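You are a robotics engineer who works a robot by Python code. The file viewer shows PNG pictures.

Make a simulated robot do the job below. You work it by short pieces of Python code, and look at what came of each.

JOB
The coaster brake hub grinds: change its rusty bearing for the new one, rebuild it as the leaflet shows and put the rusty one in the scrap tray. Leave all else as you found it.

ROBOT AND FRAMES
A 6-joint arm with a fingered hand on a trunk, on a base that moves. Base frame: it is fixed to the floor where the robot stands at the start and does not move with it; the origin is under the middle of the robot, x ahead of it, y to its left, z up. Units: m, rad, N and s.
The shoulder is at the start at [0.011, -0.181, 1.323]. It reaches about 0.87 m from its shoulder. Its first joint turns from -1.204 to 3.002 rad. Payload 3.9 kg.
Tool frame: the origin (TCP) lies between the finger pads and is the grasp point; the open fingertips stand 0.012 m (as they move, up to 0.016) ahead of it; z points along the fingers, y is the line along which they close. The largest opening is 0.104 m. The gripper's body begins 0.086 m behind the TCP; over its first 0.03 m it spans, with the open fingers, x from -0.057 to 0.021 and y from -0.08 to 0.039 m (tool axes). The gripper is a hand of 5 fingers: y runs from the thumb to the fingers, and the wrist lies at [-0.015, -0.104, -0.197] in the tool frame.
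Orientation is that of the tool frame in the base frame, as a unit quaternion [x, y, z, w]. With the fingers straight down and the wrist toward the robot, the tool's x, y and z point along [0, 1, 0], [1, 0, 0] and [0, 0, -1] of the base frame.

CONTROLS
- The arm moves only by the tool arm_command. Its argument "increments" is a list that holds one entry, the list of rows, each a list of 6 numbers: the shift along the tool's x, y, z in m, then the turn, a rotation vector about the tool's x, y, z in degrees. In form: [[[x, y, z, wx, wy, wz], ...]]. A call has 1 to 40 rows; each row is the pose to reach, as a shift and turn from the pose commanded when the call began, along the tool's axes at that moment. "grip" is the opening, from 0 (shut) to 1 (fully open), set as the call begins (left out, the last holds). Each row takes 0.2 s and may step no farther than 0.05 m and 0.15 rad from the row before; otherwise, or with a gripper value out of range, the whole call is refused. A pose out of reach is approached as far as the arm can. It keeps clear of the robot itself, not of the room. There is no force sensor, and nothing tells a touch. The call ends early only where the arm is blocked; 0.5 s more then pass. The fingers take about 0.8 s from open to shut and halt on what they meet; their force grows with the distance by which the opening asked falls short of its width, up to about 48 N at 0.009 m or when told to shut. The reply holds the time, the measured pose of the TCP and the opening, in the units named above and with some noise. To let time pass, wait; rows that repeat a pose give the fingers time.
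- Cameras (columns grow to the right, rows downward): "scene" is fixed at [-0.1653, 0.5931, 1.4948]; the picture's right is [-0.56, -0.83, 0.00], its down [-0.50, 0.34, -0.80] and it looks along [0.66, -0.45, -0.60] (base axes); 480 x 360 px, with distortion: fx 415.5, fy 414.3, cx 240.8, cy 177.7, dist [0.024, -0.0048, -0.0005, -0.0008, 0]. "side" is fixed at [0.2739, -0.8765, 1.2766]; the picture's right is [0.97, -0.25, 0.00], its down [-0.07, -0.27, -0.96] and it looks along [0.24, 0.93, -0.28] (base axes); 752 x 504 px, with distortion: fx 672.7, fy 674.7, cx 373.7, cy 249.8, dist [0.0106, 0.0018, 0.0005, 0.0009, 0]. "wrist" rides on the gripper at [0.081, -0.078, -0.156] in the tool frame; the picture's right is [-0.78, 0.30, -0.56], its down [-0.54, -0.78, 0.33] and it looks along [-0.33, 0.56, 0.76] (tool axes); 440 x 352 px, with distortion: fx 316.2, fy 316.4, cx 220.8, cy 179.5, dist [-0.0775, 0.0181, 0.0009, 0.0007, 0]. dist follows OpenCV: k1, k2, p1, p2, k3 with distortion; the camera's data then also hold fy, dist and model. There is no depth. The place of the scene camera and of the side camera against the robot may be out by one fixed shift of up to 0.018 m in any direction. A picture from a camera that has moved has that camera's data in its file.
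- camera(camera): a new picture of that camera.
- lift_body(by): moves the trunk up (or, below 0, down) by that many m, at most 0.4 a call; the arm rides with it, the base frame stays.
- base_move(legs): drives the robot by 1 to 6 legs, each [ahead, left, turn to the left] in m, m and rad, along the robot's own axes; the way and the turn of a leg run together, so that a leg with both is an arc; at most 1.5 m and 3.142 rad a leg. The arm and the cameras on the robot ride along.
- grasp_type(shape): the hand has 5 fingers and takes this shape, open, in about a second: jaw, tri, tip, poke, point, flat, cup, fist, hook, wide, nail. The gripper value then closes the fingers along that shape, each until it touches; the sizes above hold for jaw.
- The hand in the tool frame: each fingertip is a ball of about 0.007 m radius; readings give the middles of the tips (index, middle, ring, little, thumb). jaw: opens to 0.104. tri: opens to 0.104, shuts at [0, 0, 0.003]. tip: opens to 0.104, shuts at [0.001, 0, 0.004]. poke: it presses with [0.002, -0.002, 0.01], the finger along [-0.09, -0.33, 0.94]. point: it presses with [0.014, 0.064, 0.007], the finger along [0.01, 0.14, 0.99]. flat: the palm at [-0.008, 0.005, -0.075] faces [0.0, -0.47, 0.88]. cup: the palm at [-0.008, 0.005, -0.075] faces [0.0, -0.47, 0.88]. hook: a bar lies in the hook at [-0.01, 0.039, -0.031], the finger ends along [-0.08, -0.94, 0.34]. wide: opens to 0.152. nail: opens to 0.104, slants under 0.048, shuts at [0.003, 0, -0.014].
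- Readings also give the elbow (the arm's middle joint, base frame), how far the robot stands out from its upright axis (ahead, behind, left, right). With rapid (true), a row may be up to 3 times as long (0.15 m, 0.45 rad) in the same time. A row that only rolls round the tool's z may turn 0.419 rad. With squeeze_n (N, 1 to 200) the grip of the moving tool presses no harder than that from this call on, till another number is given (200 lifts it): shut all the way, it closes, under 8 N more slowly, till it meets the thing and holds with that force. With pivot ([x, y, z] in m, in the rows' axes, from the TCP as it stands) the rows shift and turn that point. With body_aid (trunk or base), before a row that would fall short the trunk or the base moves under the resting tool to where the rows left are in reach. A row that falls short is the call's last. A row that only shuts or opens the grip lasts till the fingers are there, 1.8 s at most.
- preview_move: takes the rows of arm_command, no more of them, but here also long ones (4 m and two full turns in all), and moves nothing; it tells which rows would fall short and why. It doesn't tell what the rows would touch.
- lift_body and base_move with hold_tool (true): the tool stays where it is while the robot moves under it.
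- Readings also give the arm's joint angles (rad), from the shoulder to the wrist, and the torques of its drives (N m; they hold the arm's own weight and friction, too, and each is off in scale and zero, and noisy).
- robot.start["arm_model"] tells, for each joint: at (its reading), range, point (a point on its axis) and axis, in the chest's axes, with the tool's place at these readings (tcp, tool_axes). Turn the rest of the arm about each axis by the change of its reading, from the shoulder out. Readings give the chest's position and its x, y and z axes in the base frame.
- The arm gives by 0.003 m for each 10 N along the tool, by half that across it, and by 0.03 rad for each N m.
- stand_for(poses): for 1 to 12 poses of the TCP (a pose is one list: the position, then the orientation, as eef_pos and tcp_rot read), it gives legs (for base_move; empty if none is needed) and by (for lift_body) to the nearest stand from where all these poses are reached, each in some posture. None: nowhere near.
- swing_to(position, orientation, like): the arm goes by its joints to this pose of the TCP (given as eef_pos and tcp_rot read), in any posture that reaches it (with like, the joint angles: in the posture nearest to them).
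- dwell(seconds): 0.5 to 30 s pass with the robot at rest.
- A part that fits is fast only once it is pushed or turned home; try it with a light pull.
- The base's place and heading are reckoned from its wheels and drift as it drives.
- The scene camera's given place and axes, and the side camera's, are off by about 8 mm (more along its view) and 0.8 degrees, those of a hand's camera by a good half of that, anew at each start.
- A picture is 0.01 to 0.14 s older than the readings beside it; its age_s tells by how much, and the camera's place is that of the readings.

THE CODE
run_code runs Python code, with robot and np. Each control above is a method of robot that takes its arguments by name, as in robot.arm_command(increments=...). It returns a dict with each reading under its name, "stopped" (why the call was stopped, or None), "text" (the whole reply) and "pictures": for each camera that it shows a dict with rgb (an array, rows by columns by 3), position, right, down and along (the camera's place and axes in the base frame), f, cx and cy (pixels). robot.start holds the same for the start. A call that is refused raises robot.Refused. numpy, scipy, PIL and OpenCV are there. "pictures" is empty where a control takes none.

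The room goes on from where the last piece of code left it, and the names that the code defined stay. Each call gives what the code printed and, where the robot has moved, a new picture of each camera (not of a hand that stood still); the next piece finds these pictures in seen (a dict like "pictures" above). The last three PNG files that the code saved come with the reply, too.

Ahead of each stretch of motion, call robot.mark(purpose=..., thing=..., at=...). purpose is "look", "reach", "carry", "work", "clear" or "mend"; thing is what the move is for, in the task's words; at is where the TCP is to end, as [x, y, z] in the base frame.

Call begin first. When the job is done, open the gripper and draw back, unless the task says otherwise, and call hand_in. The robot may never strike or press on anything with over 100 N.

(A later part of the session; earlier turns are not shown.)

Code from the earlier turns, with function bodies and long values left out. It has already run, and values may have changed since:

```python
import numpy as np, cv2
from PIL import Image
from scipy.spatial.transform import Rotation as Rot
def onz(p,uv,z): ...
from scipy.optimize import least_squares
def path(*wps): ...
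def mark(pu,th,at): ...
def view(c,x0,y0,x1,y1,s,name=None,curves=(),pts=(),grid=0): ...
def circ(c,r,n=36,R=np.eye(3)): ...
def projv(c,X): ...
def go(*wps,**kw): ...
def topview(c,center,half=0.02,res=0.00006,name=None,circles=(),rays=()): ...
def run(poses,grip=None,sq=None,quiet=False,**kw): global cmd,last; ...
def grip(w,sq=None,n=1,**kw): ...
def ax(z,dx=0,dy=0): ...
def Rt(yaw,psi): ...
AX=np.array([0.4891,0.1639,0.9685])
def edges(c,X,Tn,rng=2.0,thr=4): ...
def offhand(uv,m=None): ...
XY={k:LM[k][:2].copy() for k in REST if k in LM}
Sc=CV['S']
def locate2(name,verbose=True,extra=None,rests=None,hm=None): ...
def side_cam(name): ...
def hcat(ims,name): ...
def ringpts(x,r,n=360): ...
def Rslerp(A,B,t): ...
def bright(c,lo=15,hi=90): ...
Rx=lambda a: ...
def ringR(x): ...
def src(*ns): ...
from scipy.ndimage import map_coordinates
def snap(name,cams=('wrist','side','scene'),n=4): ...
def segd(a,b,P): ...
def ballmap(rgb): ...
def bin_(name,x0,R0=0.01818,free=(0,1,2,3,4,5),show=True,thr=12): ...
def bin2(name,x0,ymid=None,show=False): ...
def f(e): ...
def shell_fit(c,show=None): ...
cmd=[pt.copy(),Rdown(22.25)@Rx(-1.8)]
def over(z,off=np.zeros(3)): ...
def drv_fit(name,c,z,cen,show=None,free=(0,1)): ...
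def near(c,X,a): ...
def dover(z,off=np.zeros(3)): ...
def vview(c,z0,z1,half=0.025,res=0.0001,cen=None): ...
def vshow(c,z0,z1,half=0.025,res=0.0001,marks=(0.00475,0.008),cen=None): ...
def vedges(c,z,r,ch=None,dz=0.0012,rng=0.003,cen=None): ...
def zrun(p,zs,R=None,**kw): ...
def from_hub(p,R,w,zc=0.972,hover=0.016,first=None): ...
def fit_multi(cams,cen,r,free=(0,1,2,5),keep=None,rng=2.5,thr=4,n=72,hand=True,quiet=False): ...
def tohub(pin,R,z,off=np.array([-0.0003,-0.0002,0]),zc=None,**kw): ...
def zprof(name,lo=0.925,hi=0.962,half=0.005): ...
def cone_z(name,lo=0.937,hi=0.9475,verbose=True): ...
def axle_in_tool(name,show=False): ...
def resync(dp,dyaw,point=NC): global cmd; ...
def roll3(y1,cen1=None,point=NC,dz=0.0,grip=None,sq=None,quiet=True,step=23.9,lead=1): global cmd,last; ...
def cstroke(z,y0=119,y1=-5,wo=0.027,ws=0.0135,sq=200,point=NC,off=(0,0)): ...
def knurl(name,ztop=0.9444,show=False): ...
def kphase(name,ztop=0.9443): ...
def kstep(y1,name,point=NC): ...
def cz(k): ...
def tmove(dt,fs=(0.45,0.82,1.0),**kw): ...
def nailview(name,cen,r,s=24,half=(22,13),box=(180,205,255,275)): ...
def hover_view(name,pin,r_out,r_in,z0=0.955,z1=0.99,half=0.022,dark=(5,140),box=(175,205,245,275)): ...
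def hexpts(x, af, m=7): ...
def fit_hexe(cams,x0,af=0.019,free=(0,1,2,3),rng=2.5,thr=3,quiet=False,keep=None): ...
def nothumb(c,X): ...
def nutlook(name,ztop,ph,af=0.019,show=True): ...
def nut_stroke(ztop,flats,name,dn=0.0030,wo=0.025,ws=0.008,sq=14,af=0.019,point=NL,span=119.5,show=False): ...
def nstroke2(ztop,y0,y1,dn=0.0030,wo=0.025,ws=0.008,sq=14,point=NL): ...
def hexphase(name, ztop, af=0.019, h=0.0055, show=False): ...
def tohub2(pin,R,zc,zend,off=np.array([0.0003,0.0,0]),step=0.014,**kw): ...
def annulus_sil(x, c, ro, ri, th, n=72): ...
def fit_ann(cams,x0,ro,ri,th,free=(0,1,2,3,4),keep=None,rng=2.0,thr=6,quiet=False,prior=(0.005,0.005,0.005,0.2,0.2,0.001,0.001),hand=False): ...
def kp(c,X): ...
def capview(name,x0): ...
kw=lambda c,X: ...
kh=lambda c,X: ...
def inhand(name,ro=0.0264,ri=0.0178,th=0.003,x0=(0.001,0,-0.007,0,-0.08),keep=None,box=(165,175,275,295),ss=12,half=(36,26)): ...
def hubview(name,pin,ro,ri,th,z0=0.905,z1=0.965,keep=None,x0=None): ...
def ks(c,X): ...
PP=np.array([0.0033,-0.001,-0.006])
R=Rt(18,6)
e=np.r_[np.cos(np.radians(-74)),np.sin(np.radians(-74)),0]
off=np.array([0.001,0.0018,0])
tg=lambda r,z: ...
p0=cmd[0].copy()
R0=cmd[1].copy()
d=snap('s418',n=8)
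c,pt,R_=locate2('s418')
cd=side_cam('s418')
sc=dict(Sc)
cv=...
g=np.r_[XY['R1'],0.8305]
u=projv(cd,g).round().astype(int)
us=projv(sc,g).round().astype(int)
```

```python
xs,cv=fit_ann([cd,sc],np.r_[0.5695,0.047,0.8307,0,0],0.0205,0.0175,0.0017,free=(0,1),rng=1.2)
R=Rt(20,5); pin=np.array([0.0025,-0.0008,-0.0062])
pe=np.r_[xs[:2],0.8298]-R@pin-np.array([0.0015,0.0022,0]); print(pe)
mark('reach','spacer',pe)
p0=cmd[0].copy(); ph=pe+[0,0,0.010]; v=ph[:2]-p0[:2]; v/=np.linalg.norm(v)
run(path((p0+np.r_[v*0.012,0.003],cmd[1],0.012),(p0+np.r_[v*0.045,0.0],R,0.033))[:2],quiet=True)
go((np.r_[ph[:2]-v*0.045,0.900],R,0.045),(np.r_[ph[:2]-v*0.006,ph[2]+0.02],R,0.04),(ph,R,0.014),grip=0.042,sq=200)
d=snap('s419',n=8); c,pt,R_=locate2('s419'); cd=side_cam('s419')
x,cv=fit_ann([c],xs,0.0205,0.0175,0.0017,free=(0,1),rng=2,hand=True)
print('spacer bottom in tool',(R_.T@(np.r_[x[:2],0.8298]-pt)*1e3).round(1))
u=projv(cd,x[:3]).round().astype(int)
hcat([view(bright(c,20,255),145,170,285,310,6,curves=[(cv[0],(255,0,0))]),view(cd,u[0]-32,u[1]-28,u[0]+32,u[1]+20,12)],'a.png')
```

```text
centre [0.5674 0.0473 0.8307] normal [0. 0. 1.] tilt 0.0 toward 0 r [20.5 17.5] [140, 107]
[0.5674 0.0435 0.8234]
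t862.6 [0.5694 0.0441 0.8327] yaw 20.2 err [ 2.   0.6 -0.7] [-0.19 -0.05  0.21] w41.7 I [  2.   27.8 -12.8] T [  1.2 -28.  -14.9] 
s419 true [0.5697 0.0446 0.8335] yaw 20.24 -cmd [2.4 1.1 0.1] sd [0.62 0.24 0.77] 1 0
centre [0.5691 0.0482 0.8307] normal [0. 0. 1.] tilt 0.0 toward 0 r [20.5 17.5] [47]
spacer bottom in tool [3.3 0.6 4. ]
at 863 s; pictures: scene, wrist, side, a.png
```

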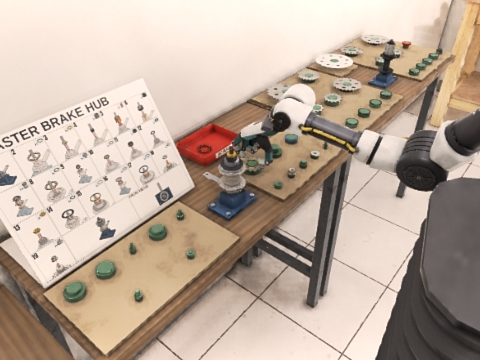

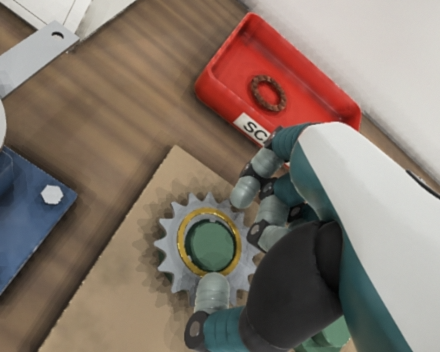

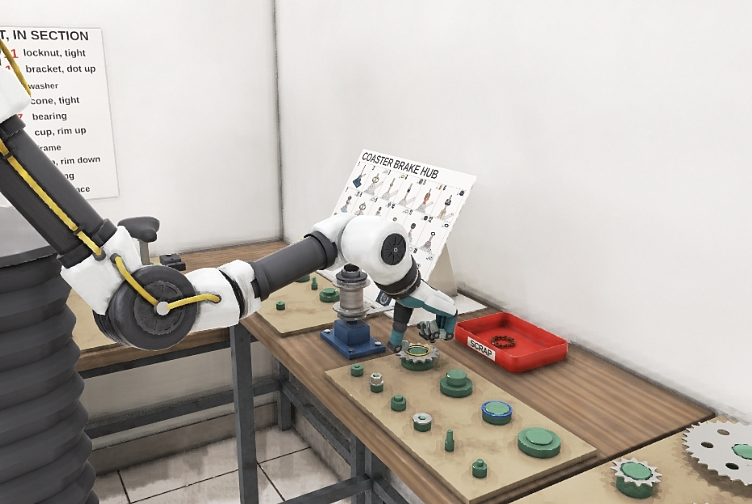

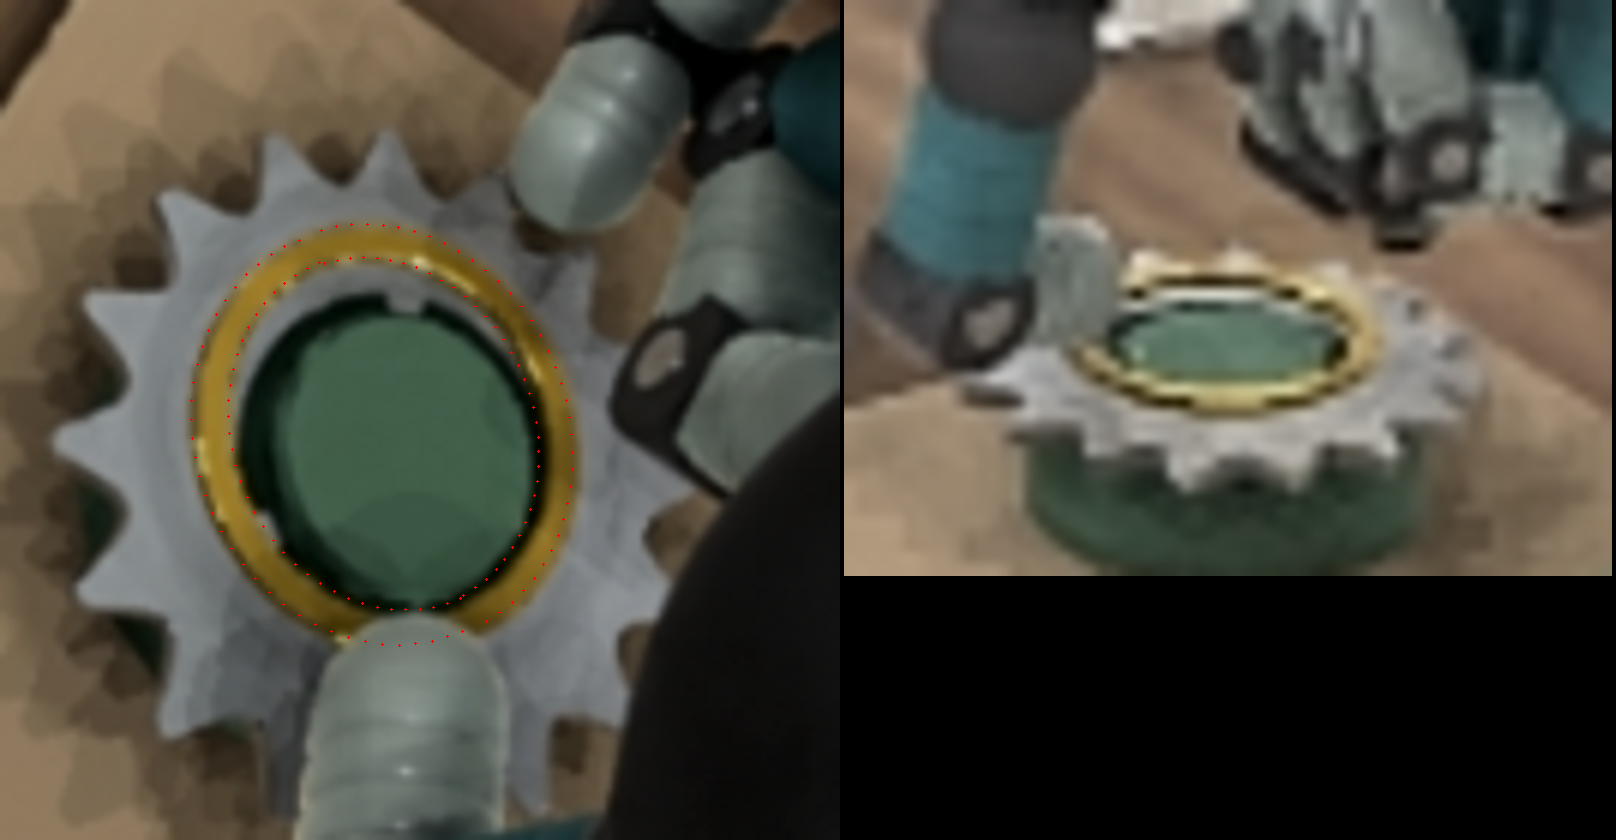

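```python
R1=cmd[1]@Rx(-1.2); dl=cmd[1]@np.array([0.0006,0.0007,0.0108]); p0=cmd[0].copy()
print(R1[:,1])
run([(p0+dl*[1,1,0.45],R1),(p0+dl*[1,1,0.8],R1),(p0+dl,R1)])
grip(0.030,5)
mark('carry','spacer',ax(0.918))
p=cmd[0].copy(); zrun(p,[p[2]+0.003,p[2]+0.010,p[2]+0.018])
ksp=lambda c,X:(projv(c,X)[:,1]<262)&(projv(c,X)[:,0]<246)&~((projv(c,X)[:,1]<214)&(projv(c,X)[:,0]>226))
x=inhand('s420',0.0205,0.0173,0.0017,x0=(0.0025,-0.0005,-0.007,0,-0.08),keep=ksp)
```

```text
[0.9401 0.3402 0.0209]
t863.7 [0.5678 0.0467 0.8232] yaw 20.2 err [0.3 1.5 0.5] [-0.02  0.13  0.26] w42.1 I [  1.5  28.4 -14.1] T [  0.7 -29.1 -14.6] 
t864.5 [0.5678 0.0472 0.8232] yaw 20.2 err [0.3 1.9 0.5] [0.02 0.07 0.26] w35.5 I [  2.3  23.6 -12.6] T [  0.6 -27.1 -15.3] 
t865.5 [0.5683 0.0452 0.8406] yaw 20.1 err [ 0.8 -0.  -0.1] [-0.1   0.06  0.23] w35.1 I [  1.3  23.6 -14.1] T [  1.6 -26.8 -14.9] 
centre [ 0.0031 -0.0017 -0.009 ] normal [-0.1   -0.009  0.995] tilt 5.8 toward -175 r [20.5 17.3] [75]
at 866 s; pictures: scene, wrist, side, a.png
```

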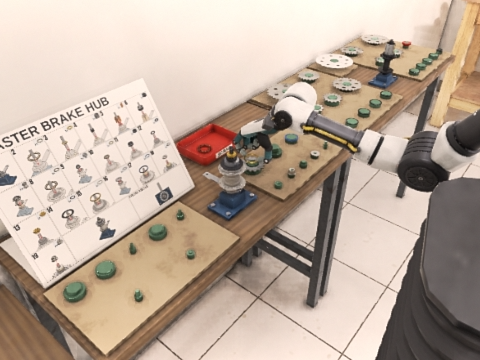

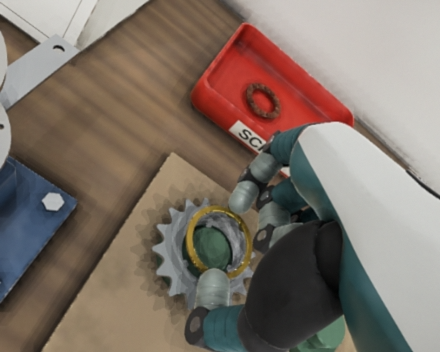

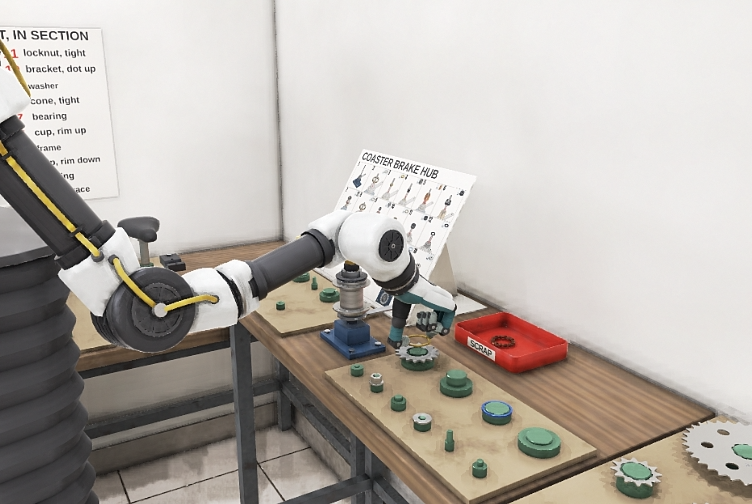

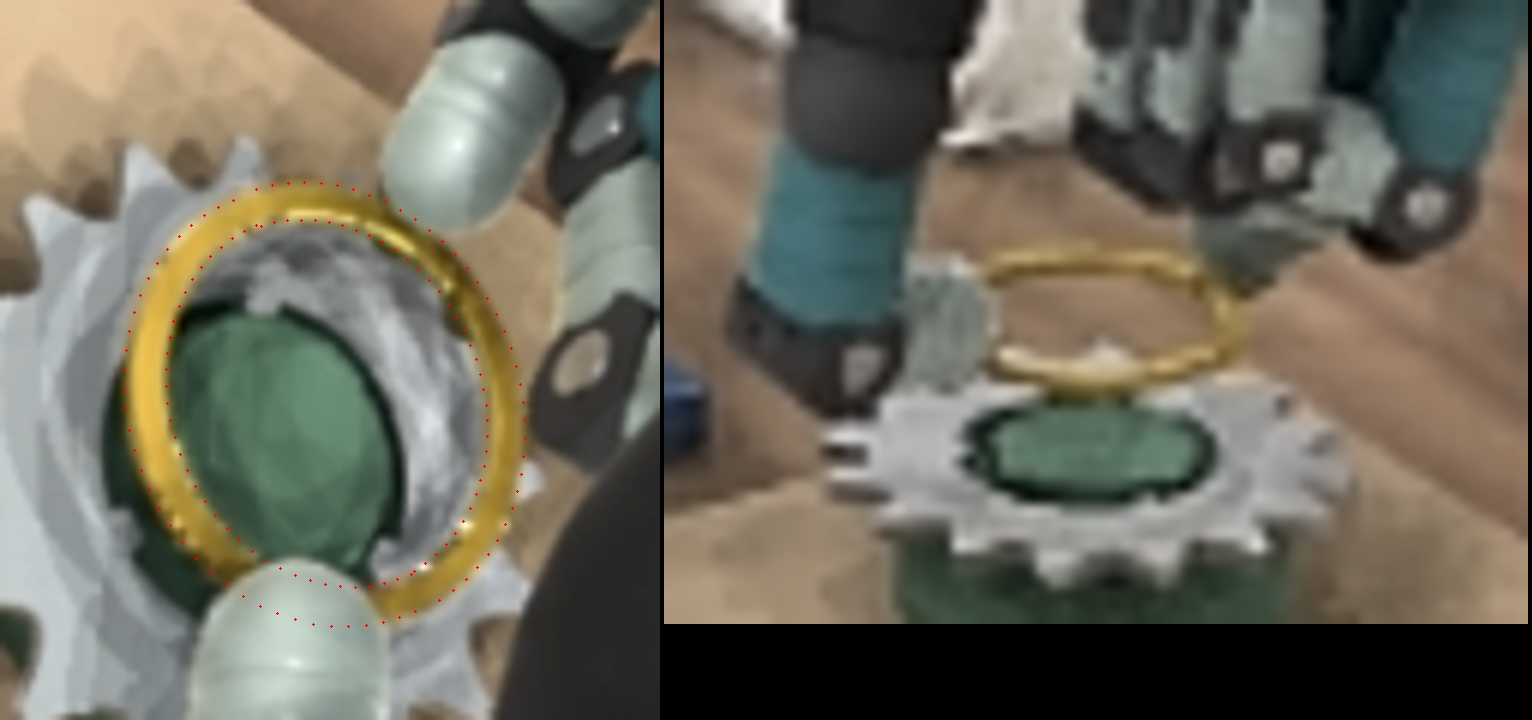

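```python
pin=np.array([0.0027,-0.0012,-0.0078]); R=Rt(20,5.5)@Rx(-1.0)
off=np.array([0.0009,0.0018,0])
pe=np.r_[(ax(0)-R@pin)[:2],0.9315]-off; p0=cmd[0].copy(); v=p0[:2]-pe[:2]; v/=np.linalg.norm(v); zc=0.972
go((p0+np.r_[-v*0.005,0.025],R,0.026),(np.r_[pe[:2]+v*0.085,zc-0.02],R,0.034),(np.r_[pe[:2]+v*0.055,zc],R,0.04),(np.r_[pe[:2]+v*0.015,zc+0.001],R,0.022),(np.r_[pe[:2]+v*0.002,zc],R,0.015),(np.r_[pe[:2],zc-0.005],R,0.01),(pe,R,0.012))
c,pt,R_,cd,sc,x=hubview('s421',pin,0.0206,0.0175,0.0017,keep=ksp)
import shutil; Image.open('a.png').resize((1500,int(1500*Image.open('a.png').size[1]/Image.open('a.png').size[0]))).save('b.png')
```

```text
t868.3 [0.4904 0.1621 0.9305] yaw 20.1 err [ 0.3  1.4 -1. ] [-0.02 -0.35  0.17] w34.9 I [  1.7  23.6 -13.1] T [  1.6 -26.8 -14.9] 
s421 true [0.4918 0.1628 0.9301] yaw 20.18 -cmd [ 1.7  2.1 -1.4] sd [0.21 0.17 0.28] 16 2
centre [0.4915 0.1638 0.9352] normal [-0.02   0.03   0.999] tilt 2.0 toward 123 r [20.6 17.5] [66]
in tool [ 1.6  0.1 -5.1] -ax [ 2.35 -0.07]
at 868 s; pictures: scene, wrist, side, a.png, b.png
```

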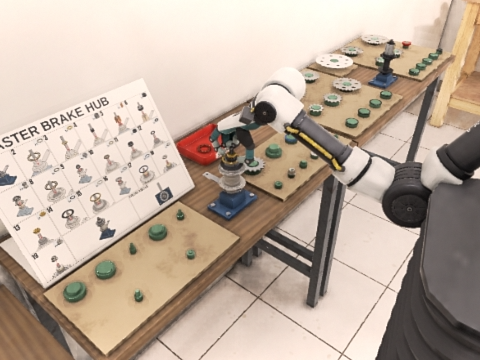

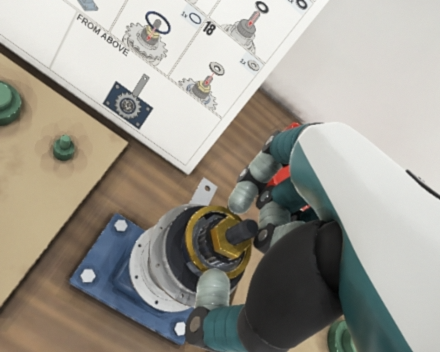

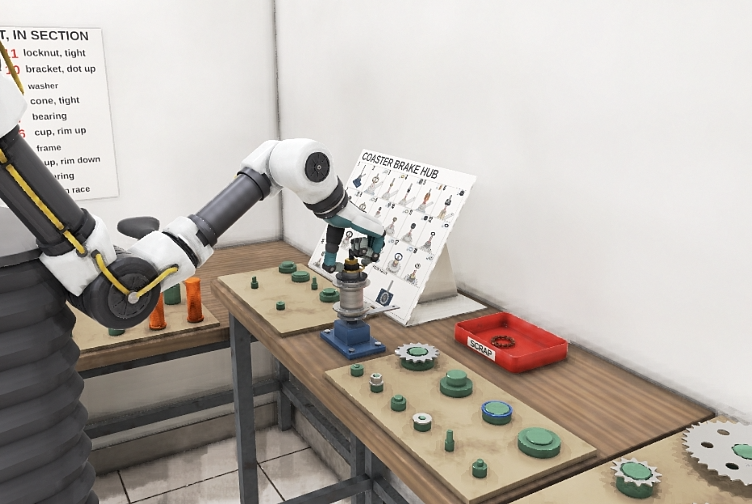

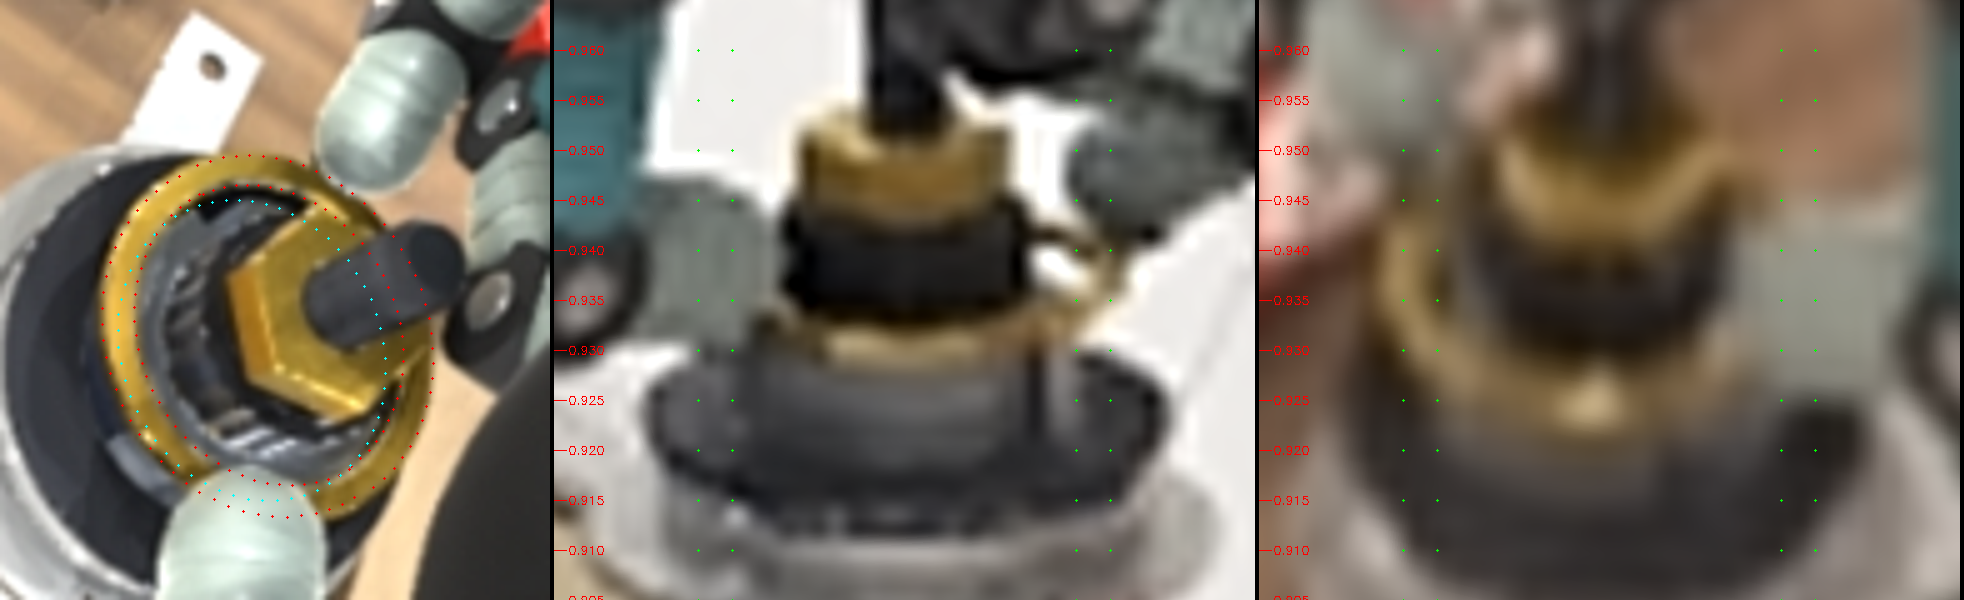

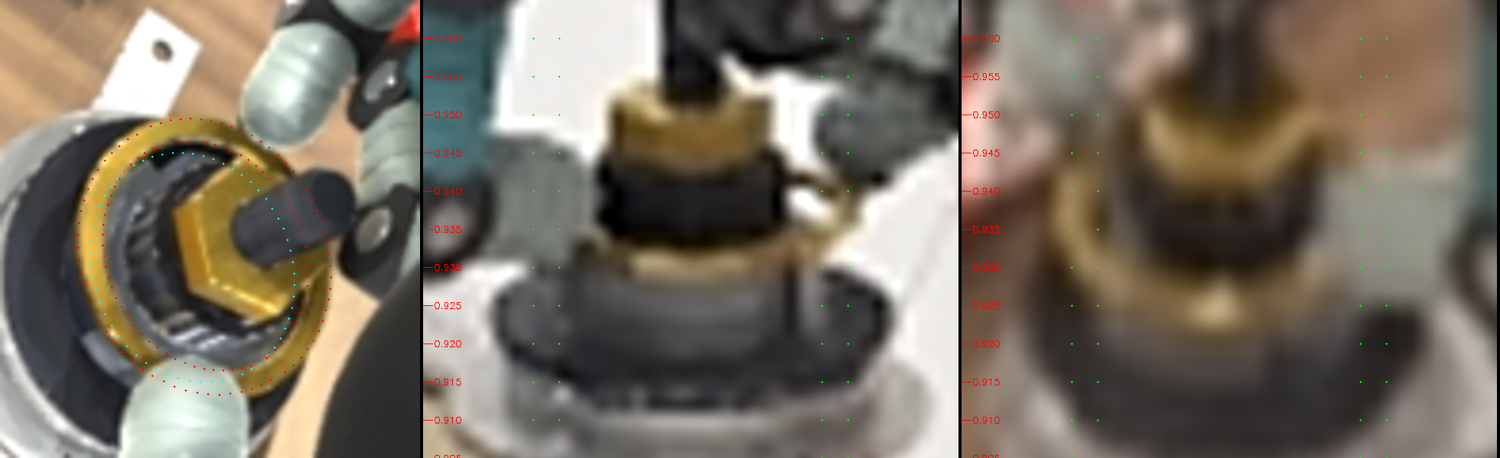

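```python
def brass(im):
    f=im.astype(np.float32); return np.clip(f[...,0]*0.5+f[...,1]*0.5-f[...,2]-12,0,None)
def fit_ridge2(cams,r,x0,score,keeps,rngs,tilt_sd=0.1):
    x=np.r_[x0[:5],0.]
    for it in range(5):
        items=[]
        for c,kp_,g in zip(cams,keeps,rngs):
            X,_=ringpts(x,r+x[5],90); uv=projv(c,X); t=np.roll(uv,-1,0)-np.roll(uv,1,0); t/=np.linalg.norm(t,axis=1)[:,None]; nr=np.c_[-t[:,1],t[:,0]]
            wr=c['rgb'].shape[1]==440; s=np.linspace(-g,g,21); Pp=uv[:,None]+nr[:,None]*s[None,:,None]
            pr=map_coordinates(score(c['rgb']),[Pp[...,1],Pp[...,0]],order=1); pr=np.clip(pr-0.3*pr.max(1,keepdims=True),0,None); m=pr.sum(1); of=(pr*s).sum(1)/(m+1e-6); w=kp_(c,X)*(m>0)
            items.append((c,uv+nr*of[:,None],nr,w/(0.3 if wr else 0.5)))
        s=least_squares(lambda y:np.concatenate([((projv(c,ringpts(y,r+y[5],90)[0])-u)*nr).sum(1)*w for c,u,nr,w in items]+[[y[5]/0.0003],(y[3:5]-x0[3:5])/tilt_sd]),x,loss='cauchy',x_scale=[1e-3]*3+[.03,.03,1e-3]); x=s.x
    return x
def angs(*rs):
    def k(c,X):
        a=np.degrees(np.arctan2(X[:,1]-AX[1],X[:,0]-AX[0]))%360; o=np.zeros(len(X),bool)
        for a0,a1 in rs: o|=((a-a0)%360)<=((a1-a0)%360)
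        return o*1.0
    return k
xr=fit_ridge2([c,cd],0.0191,np.r_[x[:2],0.9365,0,0],brass,[angs((50,175),(240,275)),angs((235,355),)],[4,2])
print(xr[:3],((xr[:2]-AX[:2])*1e3).round(2),np.degrees(xr[3:5]).round(1),xr[5],'in tool',(R_.T@(xr[:3]-pt)*1e3).round(1))
X=ringpts(xr,0.0191+xr[5],60)[0]; u=projv(cd,ax(0.936)).round().astype(int); us=projv(sc,ax(0.936)).round().astype(int)
hcat([view(bright(c,5,170),175,195,262,290,6,curves=[(X,(255,0,0))]),view(cd,u[0]-20,u[1]-15,u[0]+20,u[1]+15,15,curves=[(X,(255,0,0))]),view(sc,us[0]-14,us[1]-14,us[0]+14,us[1]+14,16,curves=[(X,(255,0,0))])],'a.png')
```

```text
[0.4901 0.1642 0.9375] [1.01 0.27] [ 1.6 -0.5] 0.00020610860458098685 in tool [ 2.6 -1.  -7.2]
at 868 s; pictures: a.png
```

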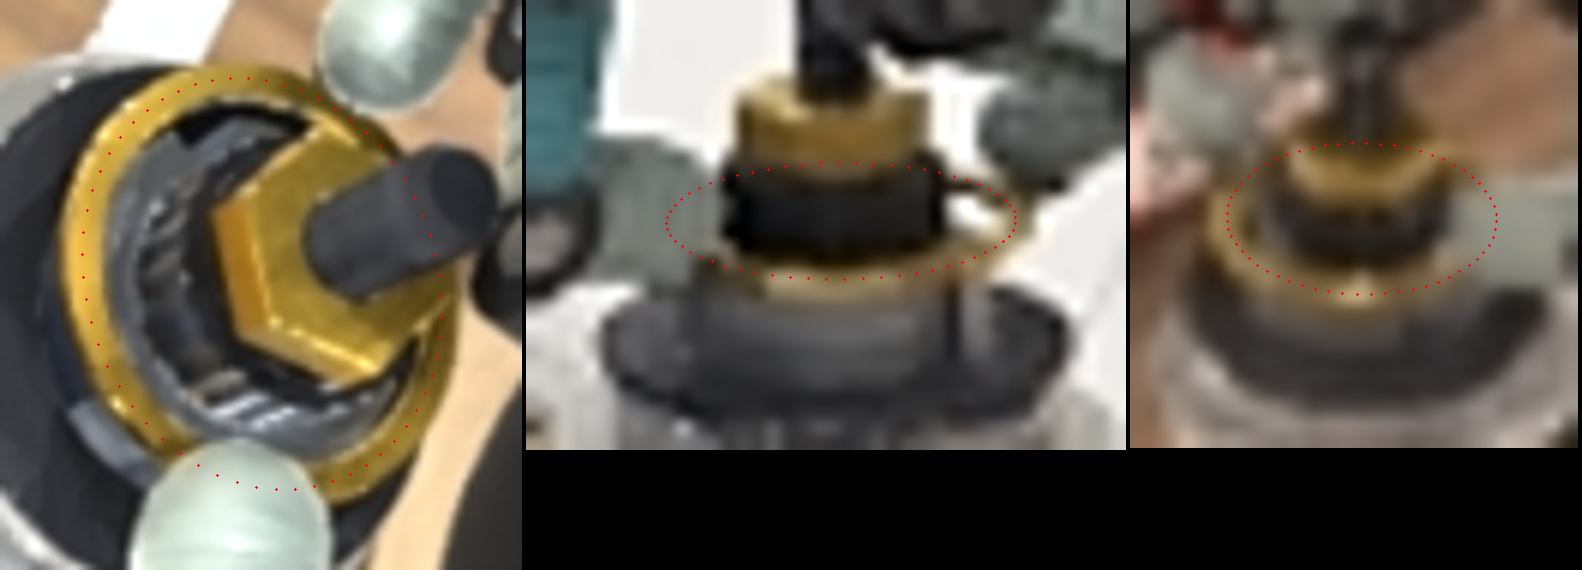

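```python
p=cmd[0]+[-0.0017,-0.0008,0]
zrun(p,[p[2],p[2]-0.0015,p[2]-0.0035,p[2]-0.0055,p[2]-0.007])
def ringview(name,pin,r,score,keeps,rngs=(4,2),box=(175,195,262,290)):
    d=snap(name,n=8); c,pt,R_=locate2(name); cd=side_cam(name); sc=dict(Sc); sc['rgb']=d['scene']['rgb']
    xr=fit_ridge2([c,cd],r,np.r_[pt+R_@pin,0,0],score,keeps,rngs); n=ringR(xr)[:,2]
    print(xr[:3],'-ax',((xr[:2]-AX[:2])*1e3).round(2),'tilt %.1f toward %.0f'%(np.degrees(np.arccos(n[2])),np.degrees(np.arctan2(n[1],n[0]))),'in tool',(R_.T@(xr[:3]-pt)*1e3).round(1))
    X=ringpts(xr,r+xr[5],60)[0]; u=projv(cd,xr[:3]).round().astype(int); us=projv(sc,xr[:3]).round().astype(int)
    hcat([view(bright(c,5,170),*box,6,curves=[(X,(255,0,0))]),view(cd,u[0]-22,u[1]-17,u[0]+22,u[1]+15,14,curves=[(X,(255,0,0))]),view(sc,us[0]-14,us[1]-14,us[0]+14,us[1]+14,14,curves=[(X,(255,0,0))])],'a.png'); return c,pt,R_,cd,sc,xr
c,pt,R_,cd,sc,xr=ringview('s422',np.array([0.0026,-0.001,-0.0072]),0.0192,brass,[angs((50,175),(250,275)),angs((235,355),)])
```

```text
t869.6 [0.4896 0.1611 0.921 ] yaw 20.1 err [ 1.2  1.2 -3.5] [-0.07 -0.23  0.18] w34.7 I [  1.7  23.6 -13.1] T [  1.6 -26.8 -14.9] 
s422 true [0.4903 0.1623 0.923 ] yaw 20.17 -cmd [ 1.9  2.4 -1.5] sd [0.3  0.16 0.4 ] 14 2
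[0.4881 0.1636 0.9313] -ax [-1.01 -0.29] tilt 4.7 toward -82 in tool [ 2.7 -1.5 -8.1]
at 870 s; pictures: scene, wrist, side, a.png
```

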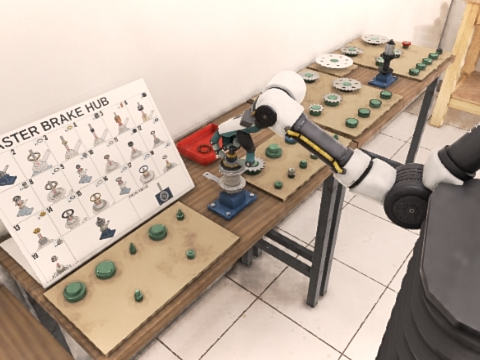

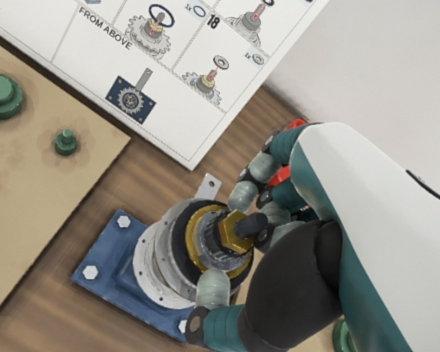

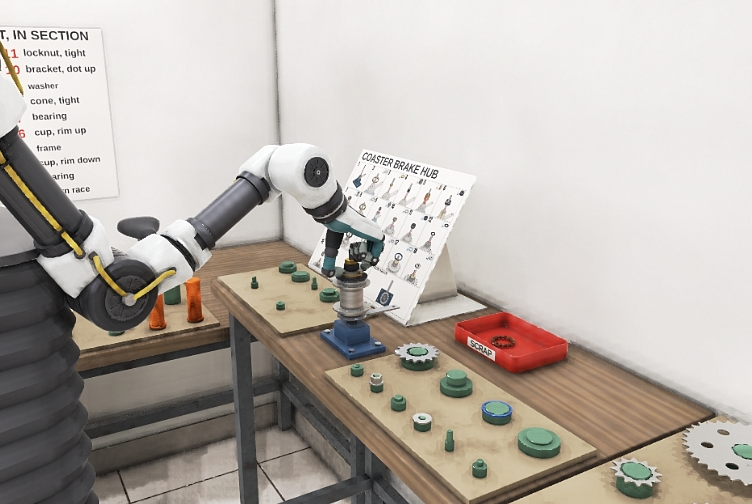

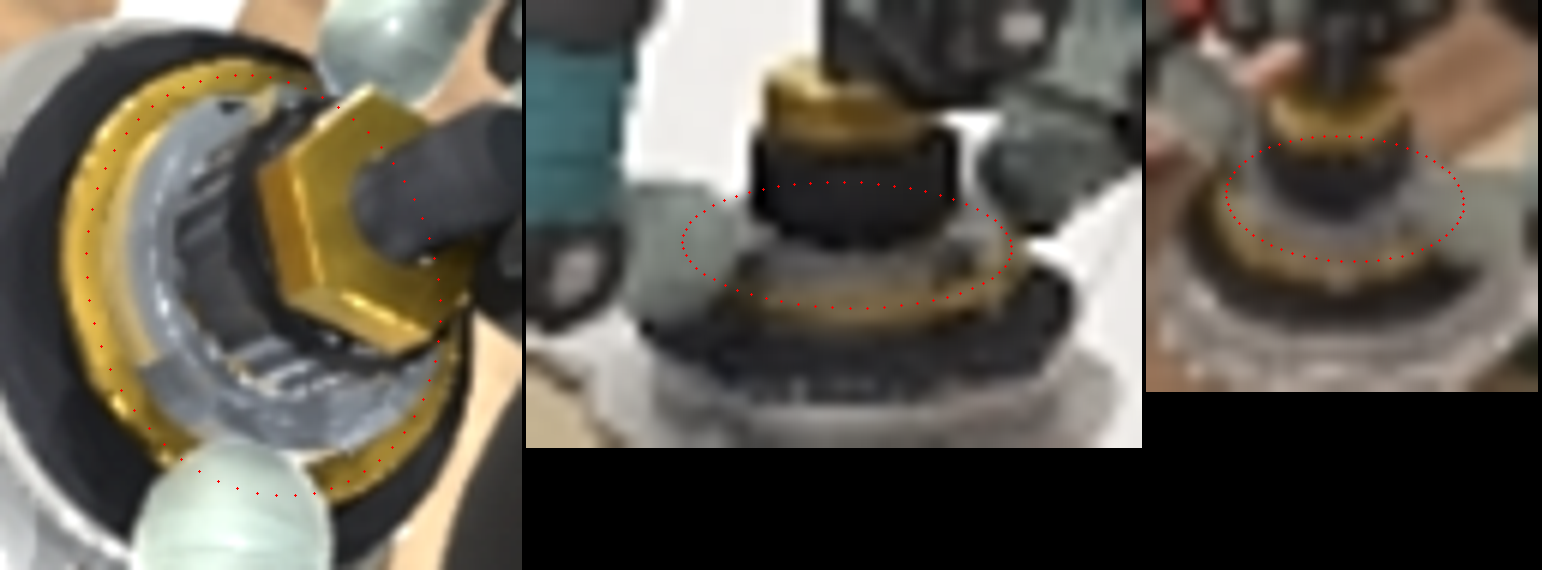

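```python
p=cmd[0].copy(); zrun(p,[p[2]-0.002,p[2]-0.004])
mark('clear','spacer',cmd[0]+[0,0,0.05])
grip(0.043,200)
d=snap('s423',n=8); c,pt,R_=locate2('s423'); cd=side_cam('s423')
hcat([view(bright(c,5,170),165,185,275,295,5)]+[vshow(side_cam(s),0.905,0.945,half=0.03,res=0.0001,marks=(0.0172,0.0205)) for s in ('s423','s127')],'a.png')
```

```text
t870.5 [0.4899 0.161  0.9223] yaw 20.1 err [1.4 1.1 1.8] [-0.   -0.49  0.2 ] w34.1 I [  1.8  24.8 -13.6] T [  2.2 -25.8 -14.8] 
t871.7 [0.4902 0.1609 0.9218] yaw 20.1 err [1.8 1.  1.3] [-0.03 -0.43  0.21] w41.9 I [  1.7  27.8 -13.4] T [  1.3 -30.1 -15.9] 
s423 true [0.4905 0.1614 0.9209] yaw 20.10 -cmd [2.1 1.5 0.4] sd [0.2  0.21 0.29] 14 2
at 872 s; pictures: scene, wrist, side, a.png
```

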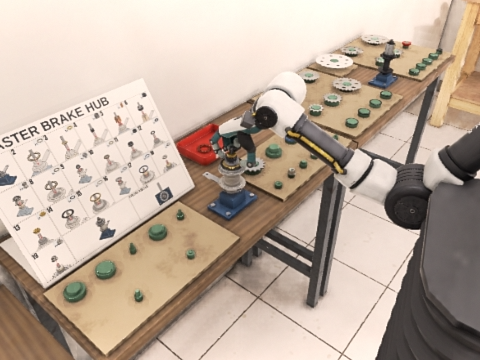

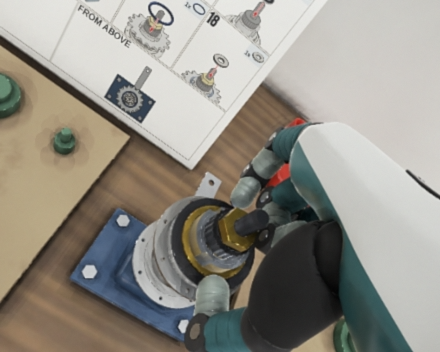

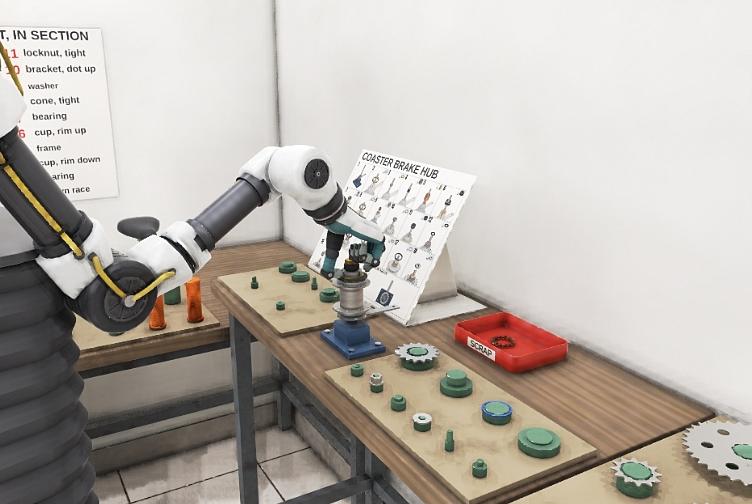

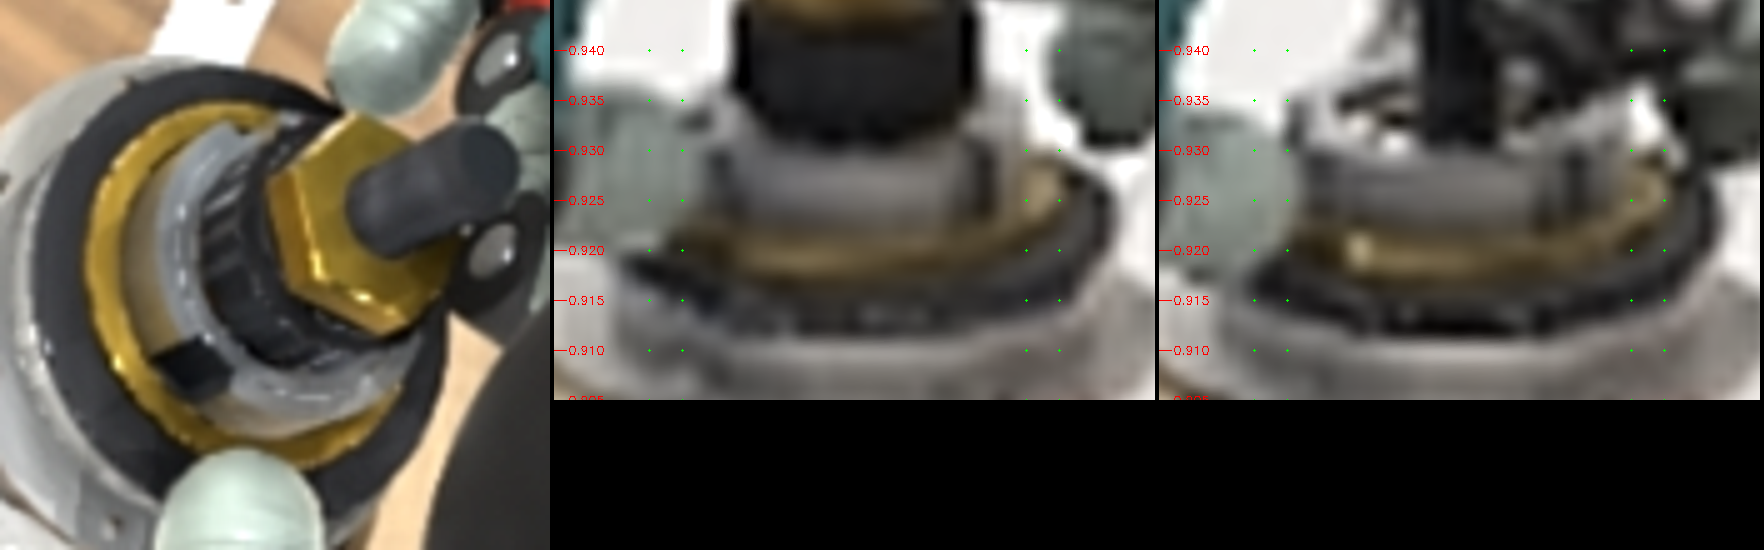

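```python
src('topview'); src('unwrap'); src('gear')
c20,pt20,R20=locate2('s420'); c23,_,_=locate2('s423'); c18,_,_=locate2('s418')
```

```text
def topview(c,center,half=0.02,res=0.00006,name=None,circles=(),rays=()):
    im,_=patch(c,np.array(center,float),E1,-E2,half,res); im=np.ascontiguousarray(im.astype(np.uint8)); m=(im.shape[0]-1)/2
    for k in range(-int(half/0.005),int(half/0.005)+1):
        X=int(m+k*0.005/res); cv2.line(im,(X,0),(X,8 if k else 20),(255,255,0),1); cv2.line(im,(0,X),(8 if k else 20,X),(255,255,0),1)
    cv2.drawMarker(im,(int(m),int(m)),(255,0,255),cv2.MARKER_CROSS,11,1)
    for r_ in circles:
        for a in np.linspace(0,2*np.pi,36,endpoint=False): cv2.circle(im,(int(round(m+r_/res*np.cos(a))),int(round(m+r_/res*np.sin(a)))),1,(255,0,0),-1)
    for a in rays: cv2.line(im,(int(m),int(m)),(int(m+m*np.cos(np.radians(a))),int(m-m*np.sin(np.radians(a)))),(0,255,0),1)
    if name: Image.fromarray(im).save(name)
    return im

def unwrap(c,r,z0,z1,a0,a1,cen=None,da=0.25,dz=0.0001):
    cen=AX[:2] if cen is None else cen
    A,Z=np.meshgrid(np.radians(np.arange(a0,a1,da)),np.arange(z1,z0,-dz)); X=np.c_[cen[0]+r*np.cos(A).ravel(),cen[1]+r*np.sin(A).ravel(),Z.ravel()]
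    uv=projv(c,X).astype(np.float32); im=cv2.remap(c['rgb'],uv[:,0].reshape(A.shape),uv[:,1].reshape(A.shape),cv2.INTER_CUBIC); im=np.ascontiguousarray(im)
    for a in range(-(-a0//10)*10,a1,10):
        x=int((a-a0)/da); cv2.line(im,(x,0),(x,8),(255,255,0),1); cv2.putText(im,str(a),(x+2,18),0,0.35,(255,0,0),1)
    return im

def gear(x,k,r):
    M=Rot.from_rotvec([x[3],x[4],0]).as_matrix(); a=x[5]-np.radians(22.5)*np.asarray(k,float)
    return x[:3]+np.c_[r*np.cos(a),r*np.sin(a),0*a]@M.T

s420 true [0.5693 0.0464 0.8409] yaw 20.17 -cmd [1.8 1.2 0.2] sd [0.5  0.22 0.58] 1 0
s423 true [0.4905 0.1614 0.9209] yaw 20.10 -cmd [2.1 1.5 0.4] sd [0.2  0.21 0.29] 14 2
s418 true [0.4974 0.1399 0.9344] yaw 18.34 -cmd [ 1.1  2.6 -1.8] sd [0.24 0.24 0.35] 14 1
at 872 s; pictures: none, as the robot has not moved
```

```python
c19,_,_=locate2('s419')
cs_=np.array([0.5675,0.046,0.8298])
hcat([topview(bright(c20,10,230),cs_,half=0.04,res=0.0001,circles=(0.0173,0.035),rays=(40,160,280)),topview(bright(c19,10,200),cs_,half=0.04,res=0.0001,circles=(0.0173,0.035),rays=(40,160,280))],'a.png')
c16,_,_=locate2('s416')
hcat([topview(bright(cc,5,170),ax(0.934),half=0.024,res=0.00008,circles=(0.0172,),rays=(58,178,298)) for cc in (c23,c18,c16)],'b.png')
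```

```text
s419 true [0.5697 0.0446 0.8335] yaw 20.24 -cmd [2.4 1.1 0.1] sd [0.62 0.24 0.77] 1 0
s416 true [0.4885 0.1641 0.9232] yaw 20.09 -cmd [1.4 2.  5.8] sd [0.32 0.17 0.44] 16 2
at 872 s; pictures: a.png, b.png
```

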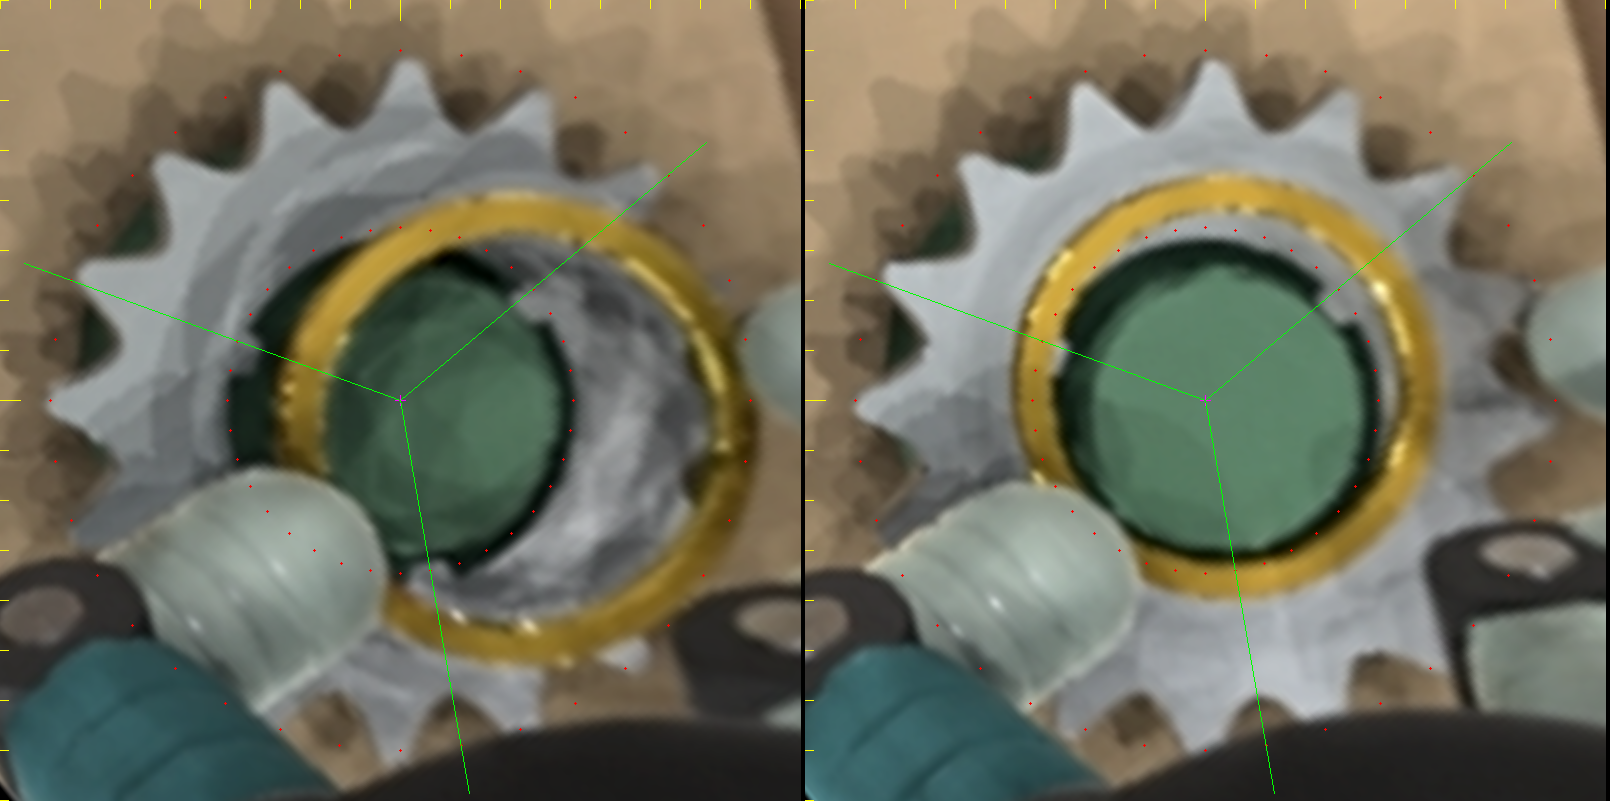

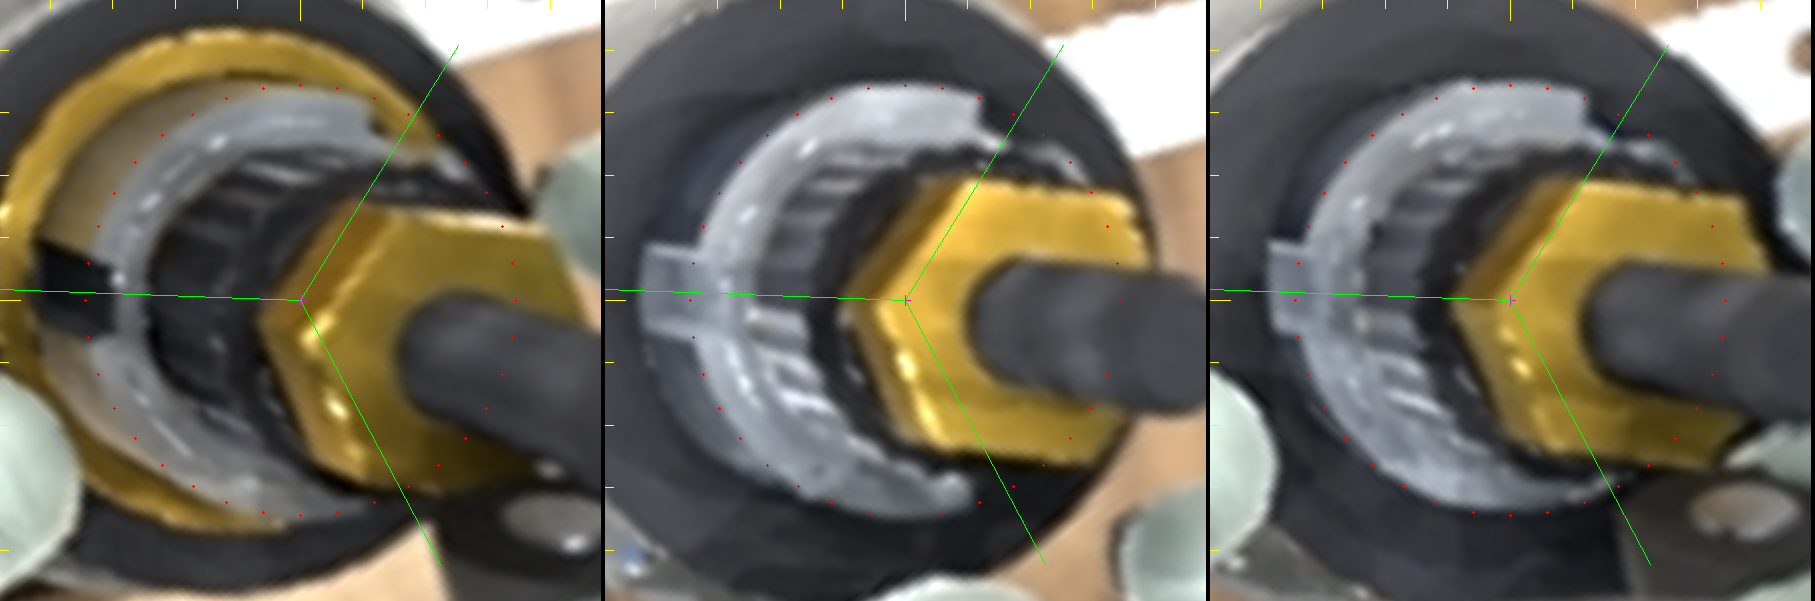

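```python
print([np.round(onz(c19,u,0.832),3) for u in ((196,92),(240,118),(248,13),(361,108))])
# full-outline fit of the sprocket
def gear_outline(rt=0.0353,rr=0.0285,tw=1.3,vw=1.5):
    P=[];T=[]
    for k in range(16):
        for s in (-1,1):
            a0=np.radians(22.5*k+s*tw); a1=np.radians(22.5*k+s*(11.25-vw))
            A=rt*np.r_[np.cos(a0),np.sin(a0),0]; B=rr*np.r_[np.cos(a1),np.sin(a1),0]
            for f in (0.25,0.5,0.75): P.append(A+f*(B-A)); T.append((B-A)/np.linalg.norm(B-A)*s)
    return np.array(P),np.array(T)
def gear_sil(x,c,th=0.0026,dr=0.0):
    P,T=gear_outline(0.0353+dr,0.0285+dr); M=ringR(x)@Rot.from_euler('z',x[5]).as_matrix(); Nn=np.cross(T,[0,0,1.])@M.T; X=x[:3]+P@M.T; nz=M[:,2]
    v=c['position']-X; s=np.sign(v@nz); near=(Nn*v).sum(1)>0
    return X+(np.where(near,-1,1)*s*th/2)[:,None]*nz,T@M.T,near
def fit_spr(cams,x0,free=(0,1,5),keep=None,rng=2.0,thr=5,prior=(0.005,0.005,0.002,0.1,0.1,0.1,0.001),quiet=False,wn=0.3):
    x0=np.r_[x0[:6],0.]; x=x0.copy(); fr=list(free)
    for it in range(5):
        ob=[]
        for c in cams:
            X,Tn,near=gear_sil(x,c,dr=x[6]); u,nr,w=edges(c,X,Tn,rng if it<3 else 1.2,thr); w=w*np.where(near,wn,1)
            if keep is not None: w=w*keep(c,X)
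            ob.append((u,nr,w))
        def f(y):
            z=x.copy(); z[fr]=y
            return np.concatenate([((projv(c,gear_sil(z,c,dr=z[6])[0])-u)*nr).sum(1)*w/0.3 for c,(u,nr,w) in zip(cams,ob)]+[(z-x0)/prior])
        s=least_squares(f,x[fr],loss='cauchy',x_scale=np.array([1e-3]*3+[.02,.02,.02,1e-3])[fr]); x[fr]=s.x
    n=ringR(x)[:,2]
    if not quiet: print('centre',x[:3].round(4),'tilt %.1f toward %.0f'%(np.degrees(np.arccos(n[2])),np.degrees(np.arctan2(n[1],n[0]))),'phase %.1f'%np.degrees(x[5]),'dr %.2f'%(x[6]*1e3),[round(o[2].sum()) for o in ob])
    return x,[gear_sil(x,c,dr=x[6])[0] for c in cams]
kg=lambda c,X: offhand(projv(c,X))*(projv(c,X)[:,0]<250) if c['rgb'].shape[1]==440 else np.ones(len(X))
d=snap('s424',('side','scene'),n=10); cd=side_cam('s424'); sc=dict(Sc); sc['rgb']=d['scene']['rgb']
xg,cv=fit_spr([c19],np.r_[0.5675,0.0447,0.8285,0,0,np.radians(-1.1)],free=(0,1,5,6),keep=kg)
xg2,cv2_=fit_spr([cd,sc],xg,free=(0,1,2,5),rng=1.2)
u=projv(cd,xg[:3]).round().astype(int)
hcat([view(bright(c19,20,255),145,180,275,310,6,curves=[(cv[0],(255,0,0))]),view(cd,u[0]-28,u[1]-16,u[0]+28,u[1]+16,16,curves=[(cv2_[0],(255,0,0))])],'a.png')
```

```text
[array([0.64 , 0.126, 0.832]), array([0.657, 0.092, 0.832]), array([0.763, 0.165, 0.832]), array([0.814, 0.018, 0.832])]
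centre [0.5679 0.0445 0.8285] tilt 0.0 toward 0 phase -1.3 dr -0.50 [23]
centre [0.5669 0.0457 0.829 ] tilt 0.0 toward 0 phase -1.3 dr 0.00 [55, 46]
at 872 s; pictures: a.png
```

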